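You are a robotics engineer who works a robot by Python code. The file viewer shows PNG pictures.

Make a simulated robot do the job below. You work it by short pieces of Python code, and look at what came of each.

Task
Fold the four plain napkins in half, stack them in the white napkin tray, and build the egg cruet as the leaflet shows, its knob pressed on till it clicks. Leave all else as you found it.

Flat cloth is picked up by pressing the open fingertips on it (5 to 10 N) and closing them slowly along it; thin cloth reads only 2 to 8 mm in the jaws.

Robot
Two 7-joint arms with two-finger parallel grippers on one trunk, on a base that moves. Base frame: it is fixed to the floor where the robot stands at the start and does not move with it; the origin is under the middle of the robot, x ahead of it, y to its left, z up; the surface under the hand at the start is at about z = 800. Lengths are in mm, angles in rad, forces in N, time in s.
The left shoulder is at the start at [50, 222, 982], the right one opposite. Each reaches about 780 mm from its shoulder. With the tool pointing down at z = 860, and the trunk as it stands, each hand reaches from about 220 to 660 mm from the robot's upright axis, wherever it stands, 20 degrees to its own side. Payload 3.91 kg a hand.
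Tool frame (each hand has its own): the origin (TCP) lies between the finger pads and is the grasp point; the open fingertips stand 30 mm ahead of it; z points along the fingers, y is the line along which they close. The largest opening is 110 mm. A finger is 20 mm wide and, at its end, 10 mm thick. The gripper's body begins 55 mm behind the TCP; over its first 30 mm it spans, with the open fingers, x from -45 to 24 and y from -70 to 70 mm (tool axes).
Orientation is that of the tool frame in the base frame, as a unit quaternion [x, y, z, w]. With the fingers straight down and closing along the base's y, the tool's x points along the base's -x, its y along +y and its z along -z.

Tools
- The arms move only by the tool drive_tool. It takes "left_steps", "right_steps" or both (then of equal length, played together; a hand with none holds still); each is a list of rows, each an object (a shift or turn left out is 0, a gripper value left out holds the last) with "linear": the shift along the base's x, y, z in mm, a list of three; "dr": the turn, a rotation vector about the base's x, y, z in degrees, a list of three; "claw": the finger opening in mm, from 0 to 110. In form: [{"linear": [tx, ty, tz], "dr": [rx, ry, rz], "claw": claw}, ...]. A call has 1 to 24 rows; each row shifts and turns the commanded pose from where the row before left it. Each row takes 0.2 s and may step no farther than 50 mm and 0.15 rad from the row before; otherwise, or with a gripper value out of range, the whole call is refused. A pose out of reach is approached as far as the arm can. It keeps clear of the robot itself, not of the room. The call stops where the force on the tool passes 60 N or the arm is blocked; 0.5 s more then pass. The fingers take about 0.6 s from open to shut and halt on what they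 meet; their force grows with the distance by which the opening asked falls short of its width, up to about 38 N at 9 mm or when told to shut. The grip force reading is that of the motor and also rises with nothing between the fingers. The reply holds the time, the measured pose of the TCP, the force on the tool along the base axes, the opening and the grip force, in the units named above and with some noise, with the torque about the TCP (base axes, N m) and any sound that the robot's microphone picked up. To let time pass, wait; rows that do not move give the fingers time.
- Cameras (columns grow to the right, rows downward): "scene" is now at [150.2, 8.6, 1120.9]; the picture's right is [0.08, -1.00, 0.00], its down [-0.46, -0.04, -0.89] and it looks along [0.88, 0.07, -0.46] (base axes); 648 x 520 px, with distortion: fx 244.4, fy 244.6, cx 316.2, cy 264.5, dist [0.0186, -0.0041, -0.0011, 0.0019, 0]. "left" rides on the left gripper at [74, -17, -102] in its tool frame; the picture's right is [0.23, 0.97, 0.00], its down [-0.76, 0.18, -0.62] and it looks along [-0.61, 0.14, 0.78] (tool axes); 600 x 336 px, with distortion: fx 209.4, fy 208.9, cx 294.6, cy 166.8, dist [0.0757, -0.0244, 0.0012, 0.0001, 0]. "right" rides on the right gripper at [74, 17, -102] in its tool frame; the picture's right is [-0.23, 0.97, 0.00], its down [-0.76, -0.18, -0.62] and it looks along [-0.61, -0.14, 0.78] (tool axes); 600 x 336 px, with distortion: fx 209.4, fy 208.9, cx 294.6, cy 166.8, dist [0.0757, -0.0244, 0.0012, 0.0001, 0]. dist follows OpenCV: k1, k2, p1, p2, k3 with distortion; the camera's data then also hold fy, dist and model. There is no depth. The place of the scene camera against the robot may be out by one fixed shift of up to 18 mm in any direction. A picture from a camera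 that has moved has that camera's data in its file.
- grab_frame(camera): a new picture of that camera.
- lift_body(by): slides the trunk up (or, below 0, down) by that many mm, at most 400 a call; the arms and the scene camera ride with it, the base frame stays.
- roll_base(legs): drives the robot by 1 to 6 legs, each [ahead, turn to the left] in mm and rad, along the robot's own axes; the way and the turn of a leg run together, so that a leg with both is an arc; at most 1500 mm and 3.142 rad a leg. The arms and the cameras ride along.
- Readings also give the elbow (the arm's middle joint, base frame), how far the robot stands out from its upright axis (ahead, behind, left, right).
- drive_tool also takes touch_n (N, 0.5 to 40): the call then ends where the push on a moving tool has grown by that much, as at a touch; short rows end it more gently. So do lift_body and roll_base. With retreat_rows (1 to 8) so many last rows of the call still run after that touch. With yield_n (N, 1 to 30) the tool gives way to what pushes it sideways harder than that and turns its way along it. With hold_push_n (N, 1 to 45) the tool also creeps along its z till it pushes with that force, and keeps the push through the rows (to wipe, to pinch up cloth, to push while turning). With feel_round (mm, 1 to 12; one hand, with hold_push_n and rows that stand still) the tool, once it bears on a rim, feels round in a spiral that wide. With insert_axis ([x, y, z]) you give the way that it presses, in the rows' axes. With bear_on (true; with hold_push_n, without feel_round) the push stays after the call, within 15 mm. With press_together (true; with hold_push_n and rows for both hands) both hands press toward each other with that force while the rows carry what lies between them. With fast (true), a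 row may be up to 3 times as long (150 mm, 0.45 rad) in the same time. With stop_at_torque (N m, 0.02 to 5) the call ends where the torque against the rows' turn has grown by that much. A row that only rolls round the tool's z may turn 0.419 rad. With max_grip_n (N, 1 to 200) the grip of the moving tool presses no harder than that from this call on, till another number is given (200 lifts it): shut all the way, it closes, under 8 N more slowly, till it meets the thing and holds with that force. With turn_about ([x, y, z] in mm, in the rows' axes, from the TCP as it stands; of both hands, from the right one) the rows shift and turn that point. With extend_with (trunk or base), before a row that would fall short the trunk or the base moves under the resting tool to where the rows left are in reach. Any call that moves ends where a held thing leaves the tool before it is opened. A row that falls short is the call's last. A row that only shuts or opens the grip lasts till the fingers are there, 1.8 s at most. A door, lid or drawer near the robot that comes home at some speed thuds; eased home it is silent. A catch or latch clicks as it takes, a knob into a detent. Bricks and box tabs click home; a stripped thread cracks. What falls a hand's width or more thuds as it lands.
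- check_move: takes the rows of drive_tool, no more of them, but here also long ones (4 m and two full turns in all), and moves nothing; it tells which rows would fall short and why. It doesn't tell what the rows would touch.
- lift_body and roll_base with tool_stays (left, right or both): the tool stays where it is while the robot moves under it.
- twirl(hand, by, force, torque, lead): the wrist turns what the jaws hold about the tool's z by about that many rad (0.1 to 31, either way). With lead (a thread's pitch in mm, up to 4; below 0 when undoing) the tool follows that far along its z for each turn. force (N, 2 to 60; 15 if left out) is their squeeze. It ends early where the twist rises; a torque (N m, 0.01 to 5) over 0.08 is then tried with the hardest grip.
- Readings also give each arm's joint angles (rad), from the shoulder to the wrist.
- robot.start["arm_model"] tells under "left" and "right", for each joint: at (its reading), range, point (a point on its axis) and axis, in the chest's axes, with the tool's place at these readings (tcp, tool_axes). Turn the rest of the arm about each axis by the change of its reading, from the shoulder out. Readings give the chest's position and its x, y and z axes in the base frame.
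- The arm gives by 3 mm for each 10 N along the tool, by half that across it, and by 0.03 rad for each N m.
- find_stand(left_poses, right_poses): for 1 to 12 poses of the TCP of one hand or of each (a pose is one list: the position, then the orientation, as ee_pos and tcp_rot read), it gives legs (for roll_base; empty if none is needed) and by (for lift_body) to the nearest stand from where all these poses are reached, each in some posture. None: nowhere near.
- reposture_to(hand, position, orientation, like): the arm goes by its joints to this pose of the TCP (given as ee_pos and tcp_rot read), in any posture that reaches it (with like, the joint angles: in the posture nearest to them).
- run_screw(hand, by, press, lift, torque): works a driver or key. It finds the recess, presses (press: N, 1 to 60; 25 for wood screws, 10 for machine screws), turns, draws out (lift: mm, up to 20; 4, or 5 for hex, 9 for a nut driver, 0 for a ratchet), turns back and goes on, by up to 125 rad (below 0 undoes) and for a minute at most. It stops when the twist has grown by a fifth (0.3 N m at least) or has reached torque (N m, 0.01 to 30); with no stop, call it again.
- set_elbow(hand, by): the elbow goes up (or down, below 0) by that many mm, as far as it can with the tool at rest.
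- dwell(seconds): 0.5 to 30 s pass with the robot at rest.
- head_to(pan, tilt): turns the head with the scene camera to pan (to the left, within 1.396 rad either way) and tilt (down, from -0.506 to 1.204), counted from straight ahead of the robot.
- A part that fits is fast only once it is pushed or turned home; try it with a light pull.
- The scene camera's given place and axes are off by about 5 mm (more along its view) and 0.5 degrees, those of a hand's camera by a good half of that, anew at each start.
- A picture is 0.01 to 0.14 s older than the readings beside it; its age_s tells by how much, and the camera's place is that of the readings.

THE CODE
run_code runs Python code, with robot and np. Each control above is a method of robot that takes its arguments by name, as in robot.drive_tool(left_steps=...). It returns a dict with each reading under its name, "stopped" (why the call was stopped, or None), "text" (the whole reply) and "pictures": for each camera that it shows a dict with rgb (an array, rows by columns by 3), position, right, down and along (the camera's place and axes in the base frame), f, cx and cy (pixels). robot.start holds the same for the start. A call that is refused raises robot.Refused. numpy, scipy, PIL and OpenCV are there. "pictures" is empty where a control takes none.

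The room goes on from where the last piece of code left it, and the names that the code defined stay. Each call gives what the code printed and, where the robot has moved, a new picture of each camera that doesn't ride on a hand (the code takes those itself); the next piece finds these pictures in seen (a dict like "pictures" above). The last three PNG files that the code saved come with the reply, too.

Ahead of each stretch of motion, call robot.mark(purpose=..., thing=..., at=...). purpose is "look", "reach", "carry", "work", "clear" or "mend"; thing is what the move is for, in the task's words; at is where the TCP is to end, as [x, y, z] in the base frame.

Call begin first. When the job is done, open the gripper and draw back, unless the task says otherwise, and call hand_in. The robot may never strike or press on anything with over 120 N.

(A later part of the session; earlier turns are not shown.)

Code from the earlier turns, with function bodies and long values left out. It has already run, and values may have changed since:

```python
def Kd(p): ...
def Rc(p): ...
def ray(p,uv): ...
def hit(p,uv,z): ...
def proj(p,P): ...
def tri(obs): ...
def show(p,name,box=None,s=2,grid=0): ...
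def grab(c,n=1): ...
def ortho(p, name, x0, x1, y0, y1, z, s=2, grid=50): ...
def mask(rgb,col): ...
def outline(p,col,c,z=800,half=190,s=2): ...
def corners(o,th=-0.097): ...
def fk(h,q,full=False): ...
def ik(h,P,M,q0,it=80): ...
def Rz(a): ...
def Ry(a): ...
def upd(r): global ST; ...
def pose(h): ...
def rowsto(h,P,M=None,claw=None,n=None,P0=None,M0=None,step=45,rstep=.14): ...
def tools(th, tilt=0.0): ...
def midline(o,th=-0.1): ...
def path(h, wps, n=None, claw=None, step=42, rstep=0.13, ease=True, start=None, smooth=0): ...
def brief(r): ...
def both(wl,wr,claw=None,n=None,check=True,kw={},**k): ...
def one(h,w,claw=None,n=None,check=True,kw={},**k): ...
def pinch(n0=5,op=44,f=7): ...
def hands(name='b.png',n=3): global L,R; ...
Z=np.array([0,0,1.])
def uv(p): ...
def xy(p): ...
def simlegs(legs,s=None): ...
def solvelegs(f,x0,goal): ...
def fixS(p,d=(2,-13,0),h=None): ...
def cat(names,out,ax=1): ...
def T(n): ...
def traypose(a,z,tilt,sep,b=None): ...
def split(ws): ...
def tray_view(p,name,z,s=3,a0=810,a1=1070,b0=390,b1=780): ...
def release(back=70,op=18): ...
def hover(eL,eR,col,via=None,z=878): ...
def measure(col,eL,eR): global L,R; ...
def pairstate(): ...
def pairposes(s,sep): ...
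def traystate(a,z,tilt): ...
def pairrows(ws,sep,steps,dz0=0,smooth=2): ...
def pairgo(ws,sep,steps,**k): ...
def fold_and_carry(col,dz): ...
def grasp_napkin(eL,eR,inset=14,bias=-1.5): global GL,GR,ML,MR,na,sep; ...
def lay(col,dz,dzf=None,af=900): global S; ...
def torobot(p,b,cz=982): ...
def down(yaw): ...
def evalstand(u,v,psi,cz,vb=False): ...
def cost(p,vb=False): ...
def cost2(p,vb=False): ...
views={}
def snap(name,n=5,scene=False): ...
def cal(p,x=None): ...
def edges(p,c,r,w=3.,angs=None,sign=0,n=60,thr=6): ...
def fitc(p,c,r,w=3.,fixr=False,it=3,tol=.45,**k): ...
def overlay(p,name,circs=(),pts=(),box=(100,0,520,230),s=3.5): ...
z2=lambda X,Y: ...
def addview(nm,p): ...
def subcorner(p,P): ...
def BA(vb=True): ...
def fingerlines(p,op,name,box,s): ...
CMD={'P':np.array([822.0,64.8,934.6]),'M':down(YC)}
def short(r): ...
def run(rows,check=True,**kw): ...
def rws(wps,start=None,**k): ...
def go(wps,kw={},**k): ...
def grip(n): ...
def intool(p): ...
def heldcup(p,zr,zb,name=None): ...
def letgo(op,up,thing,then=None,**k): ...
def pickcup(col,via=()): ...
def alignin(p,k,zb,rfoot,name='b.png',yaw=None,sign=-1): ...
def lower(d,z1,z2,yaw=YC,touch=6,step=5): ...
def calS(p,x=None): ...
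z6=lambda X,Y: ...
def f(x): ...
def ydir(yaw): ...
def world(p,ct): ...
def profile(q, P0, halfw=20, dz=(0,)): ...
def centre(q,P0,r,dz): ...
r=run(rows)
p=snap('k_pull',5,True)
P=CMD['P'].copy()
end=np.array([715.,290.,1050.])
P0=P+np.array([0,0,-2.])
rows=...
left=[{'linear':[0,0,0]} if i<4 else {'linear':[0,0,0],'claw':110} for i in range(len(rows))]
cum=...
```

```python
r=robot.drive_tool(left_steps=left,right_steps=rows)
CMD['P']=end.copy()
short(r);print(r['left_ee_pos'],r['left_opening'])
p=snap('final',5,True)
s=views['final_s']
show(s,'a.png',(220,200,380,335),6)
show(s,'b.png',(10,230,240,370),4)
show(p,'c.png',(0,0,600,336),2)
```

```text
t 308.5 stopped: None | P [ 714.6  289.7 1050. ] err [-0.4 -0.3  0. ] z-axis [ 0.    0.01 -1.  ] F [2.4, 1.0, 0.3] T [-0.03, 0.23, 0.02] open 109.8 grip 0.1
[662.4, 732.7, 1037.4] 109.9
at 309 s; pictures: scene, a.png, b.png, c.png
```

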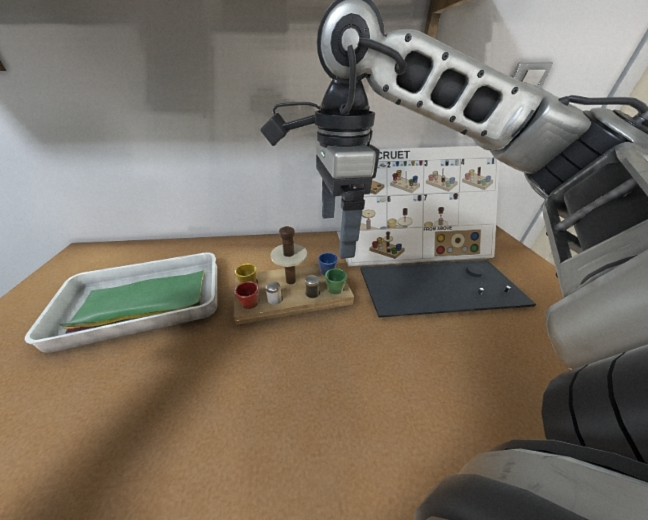

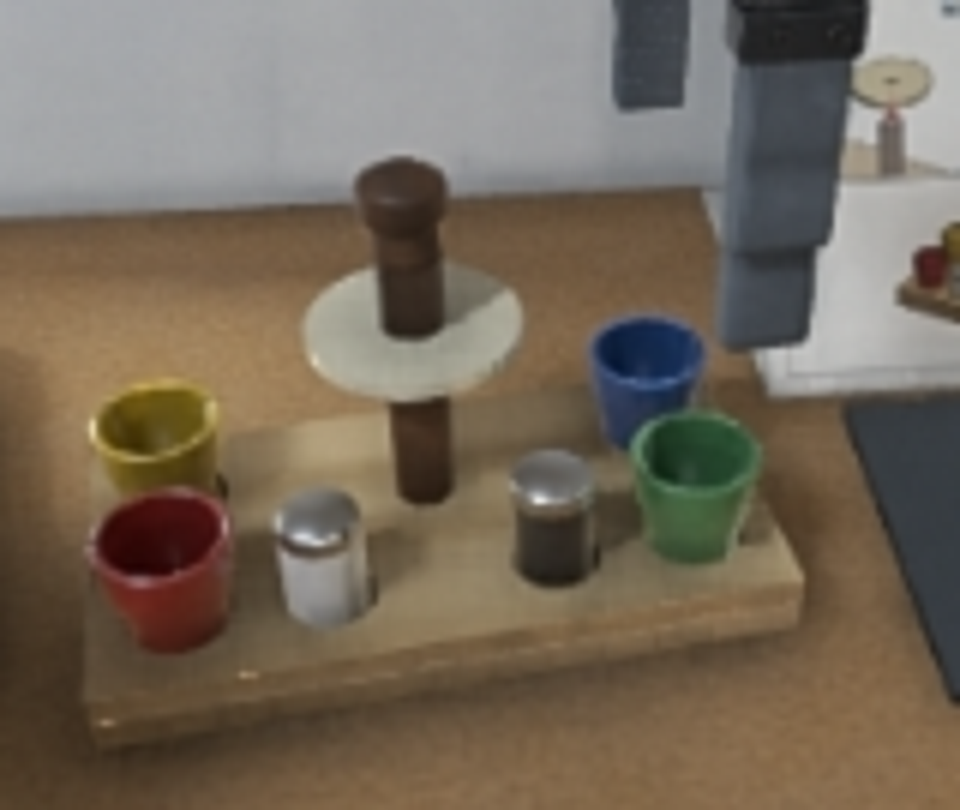

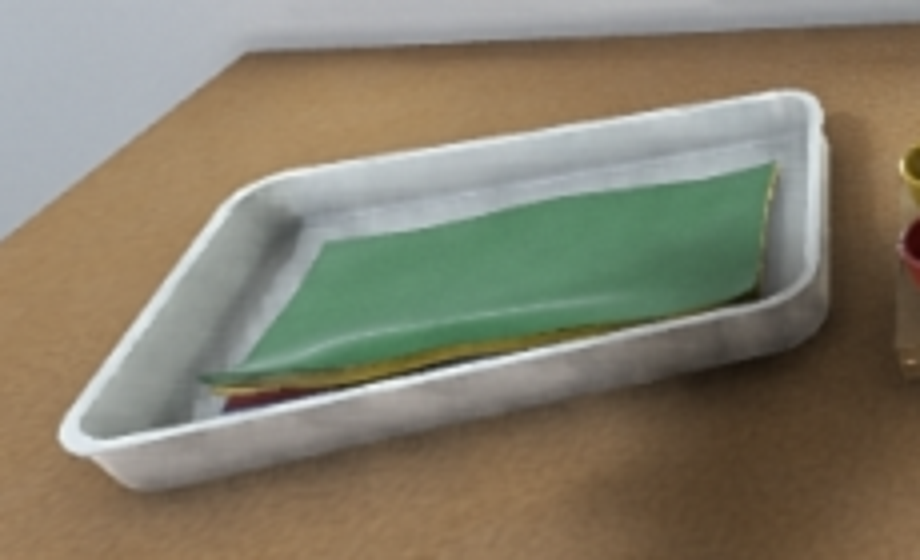

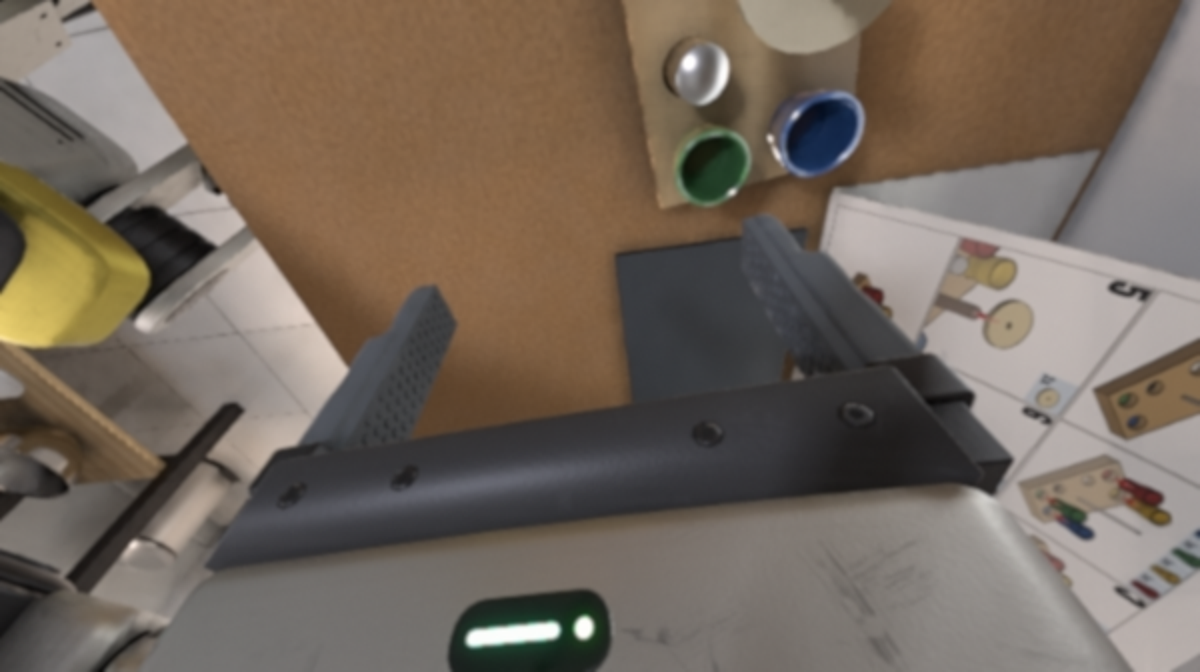

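```python
s=grab('scene',8)
show(s,'a.png',(350,140,505,270),7)
show(s,'b.png',(265,218,315,290),12)
```

```text
at 309 s; pictures: a.png, b.png
```

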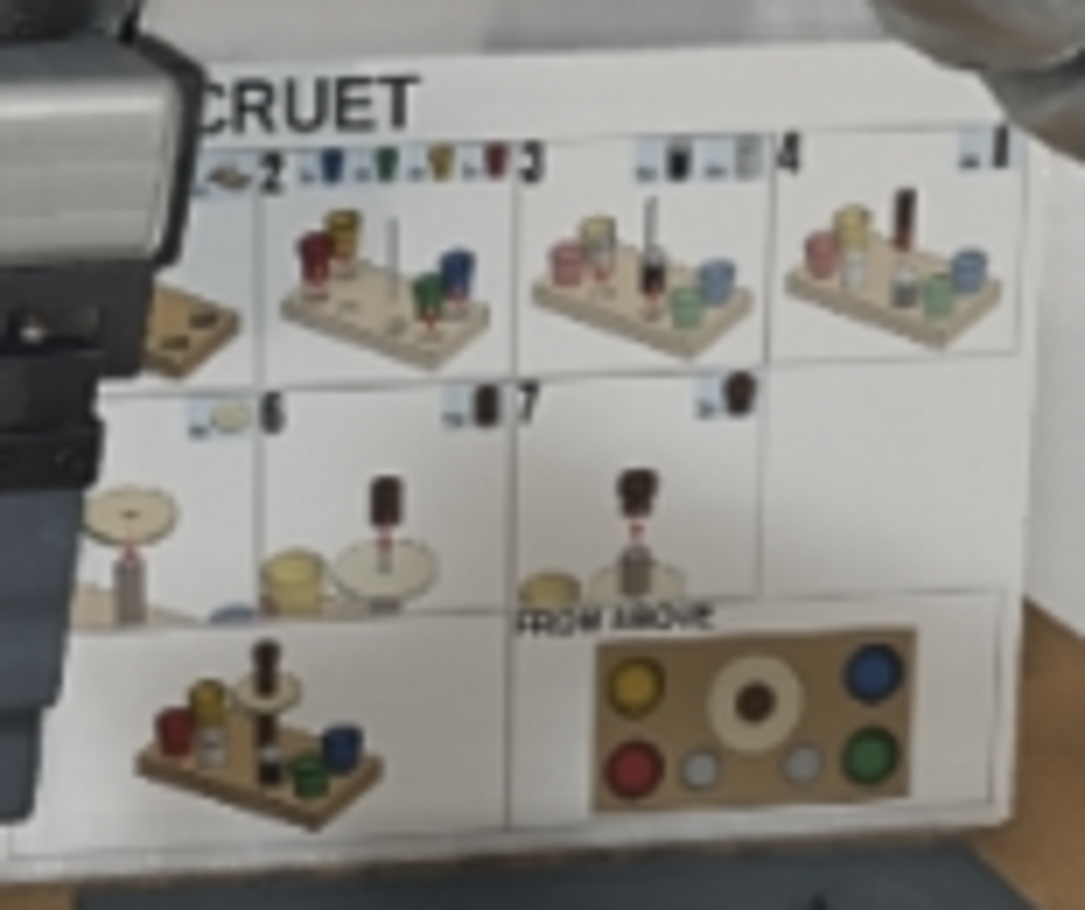

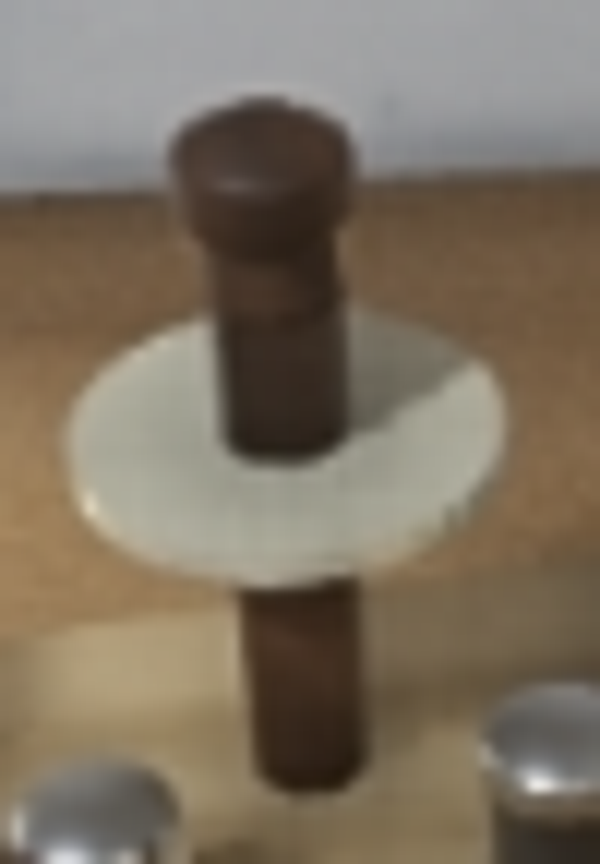

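Request:
hand_in()

```text
Handed in.
```

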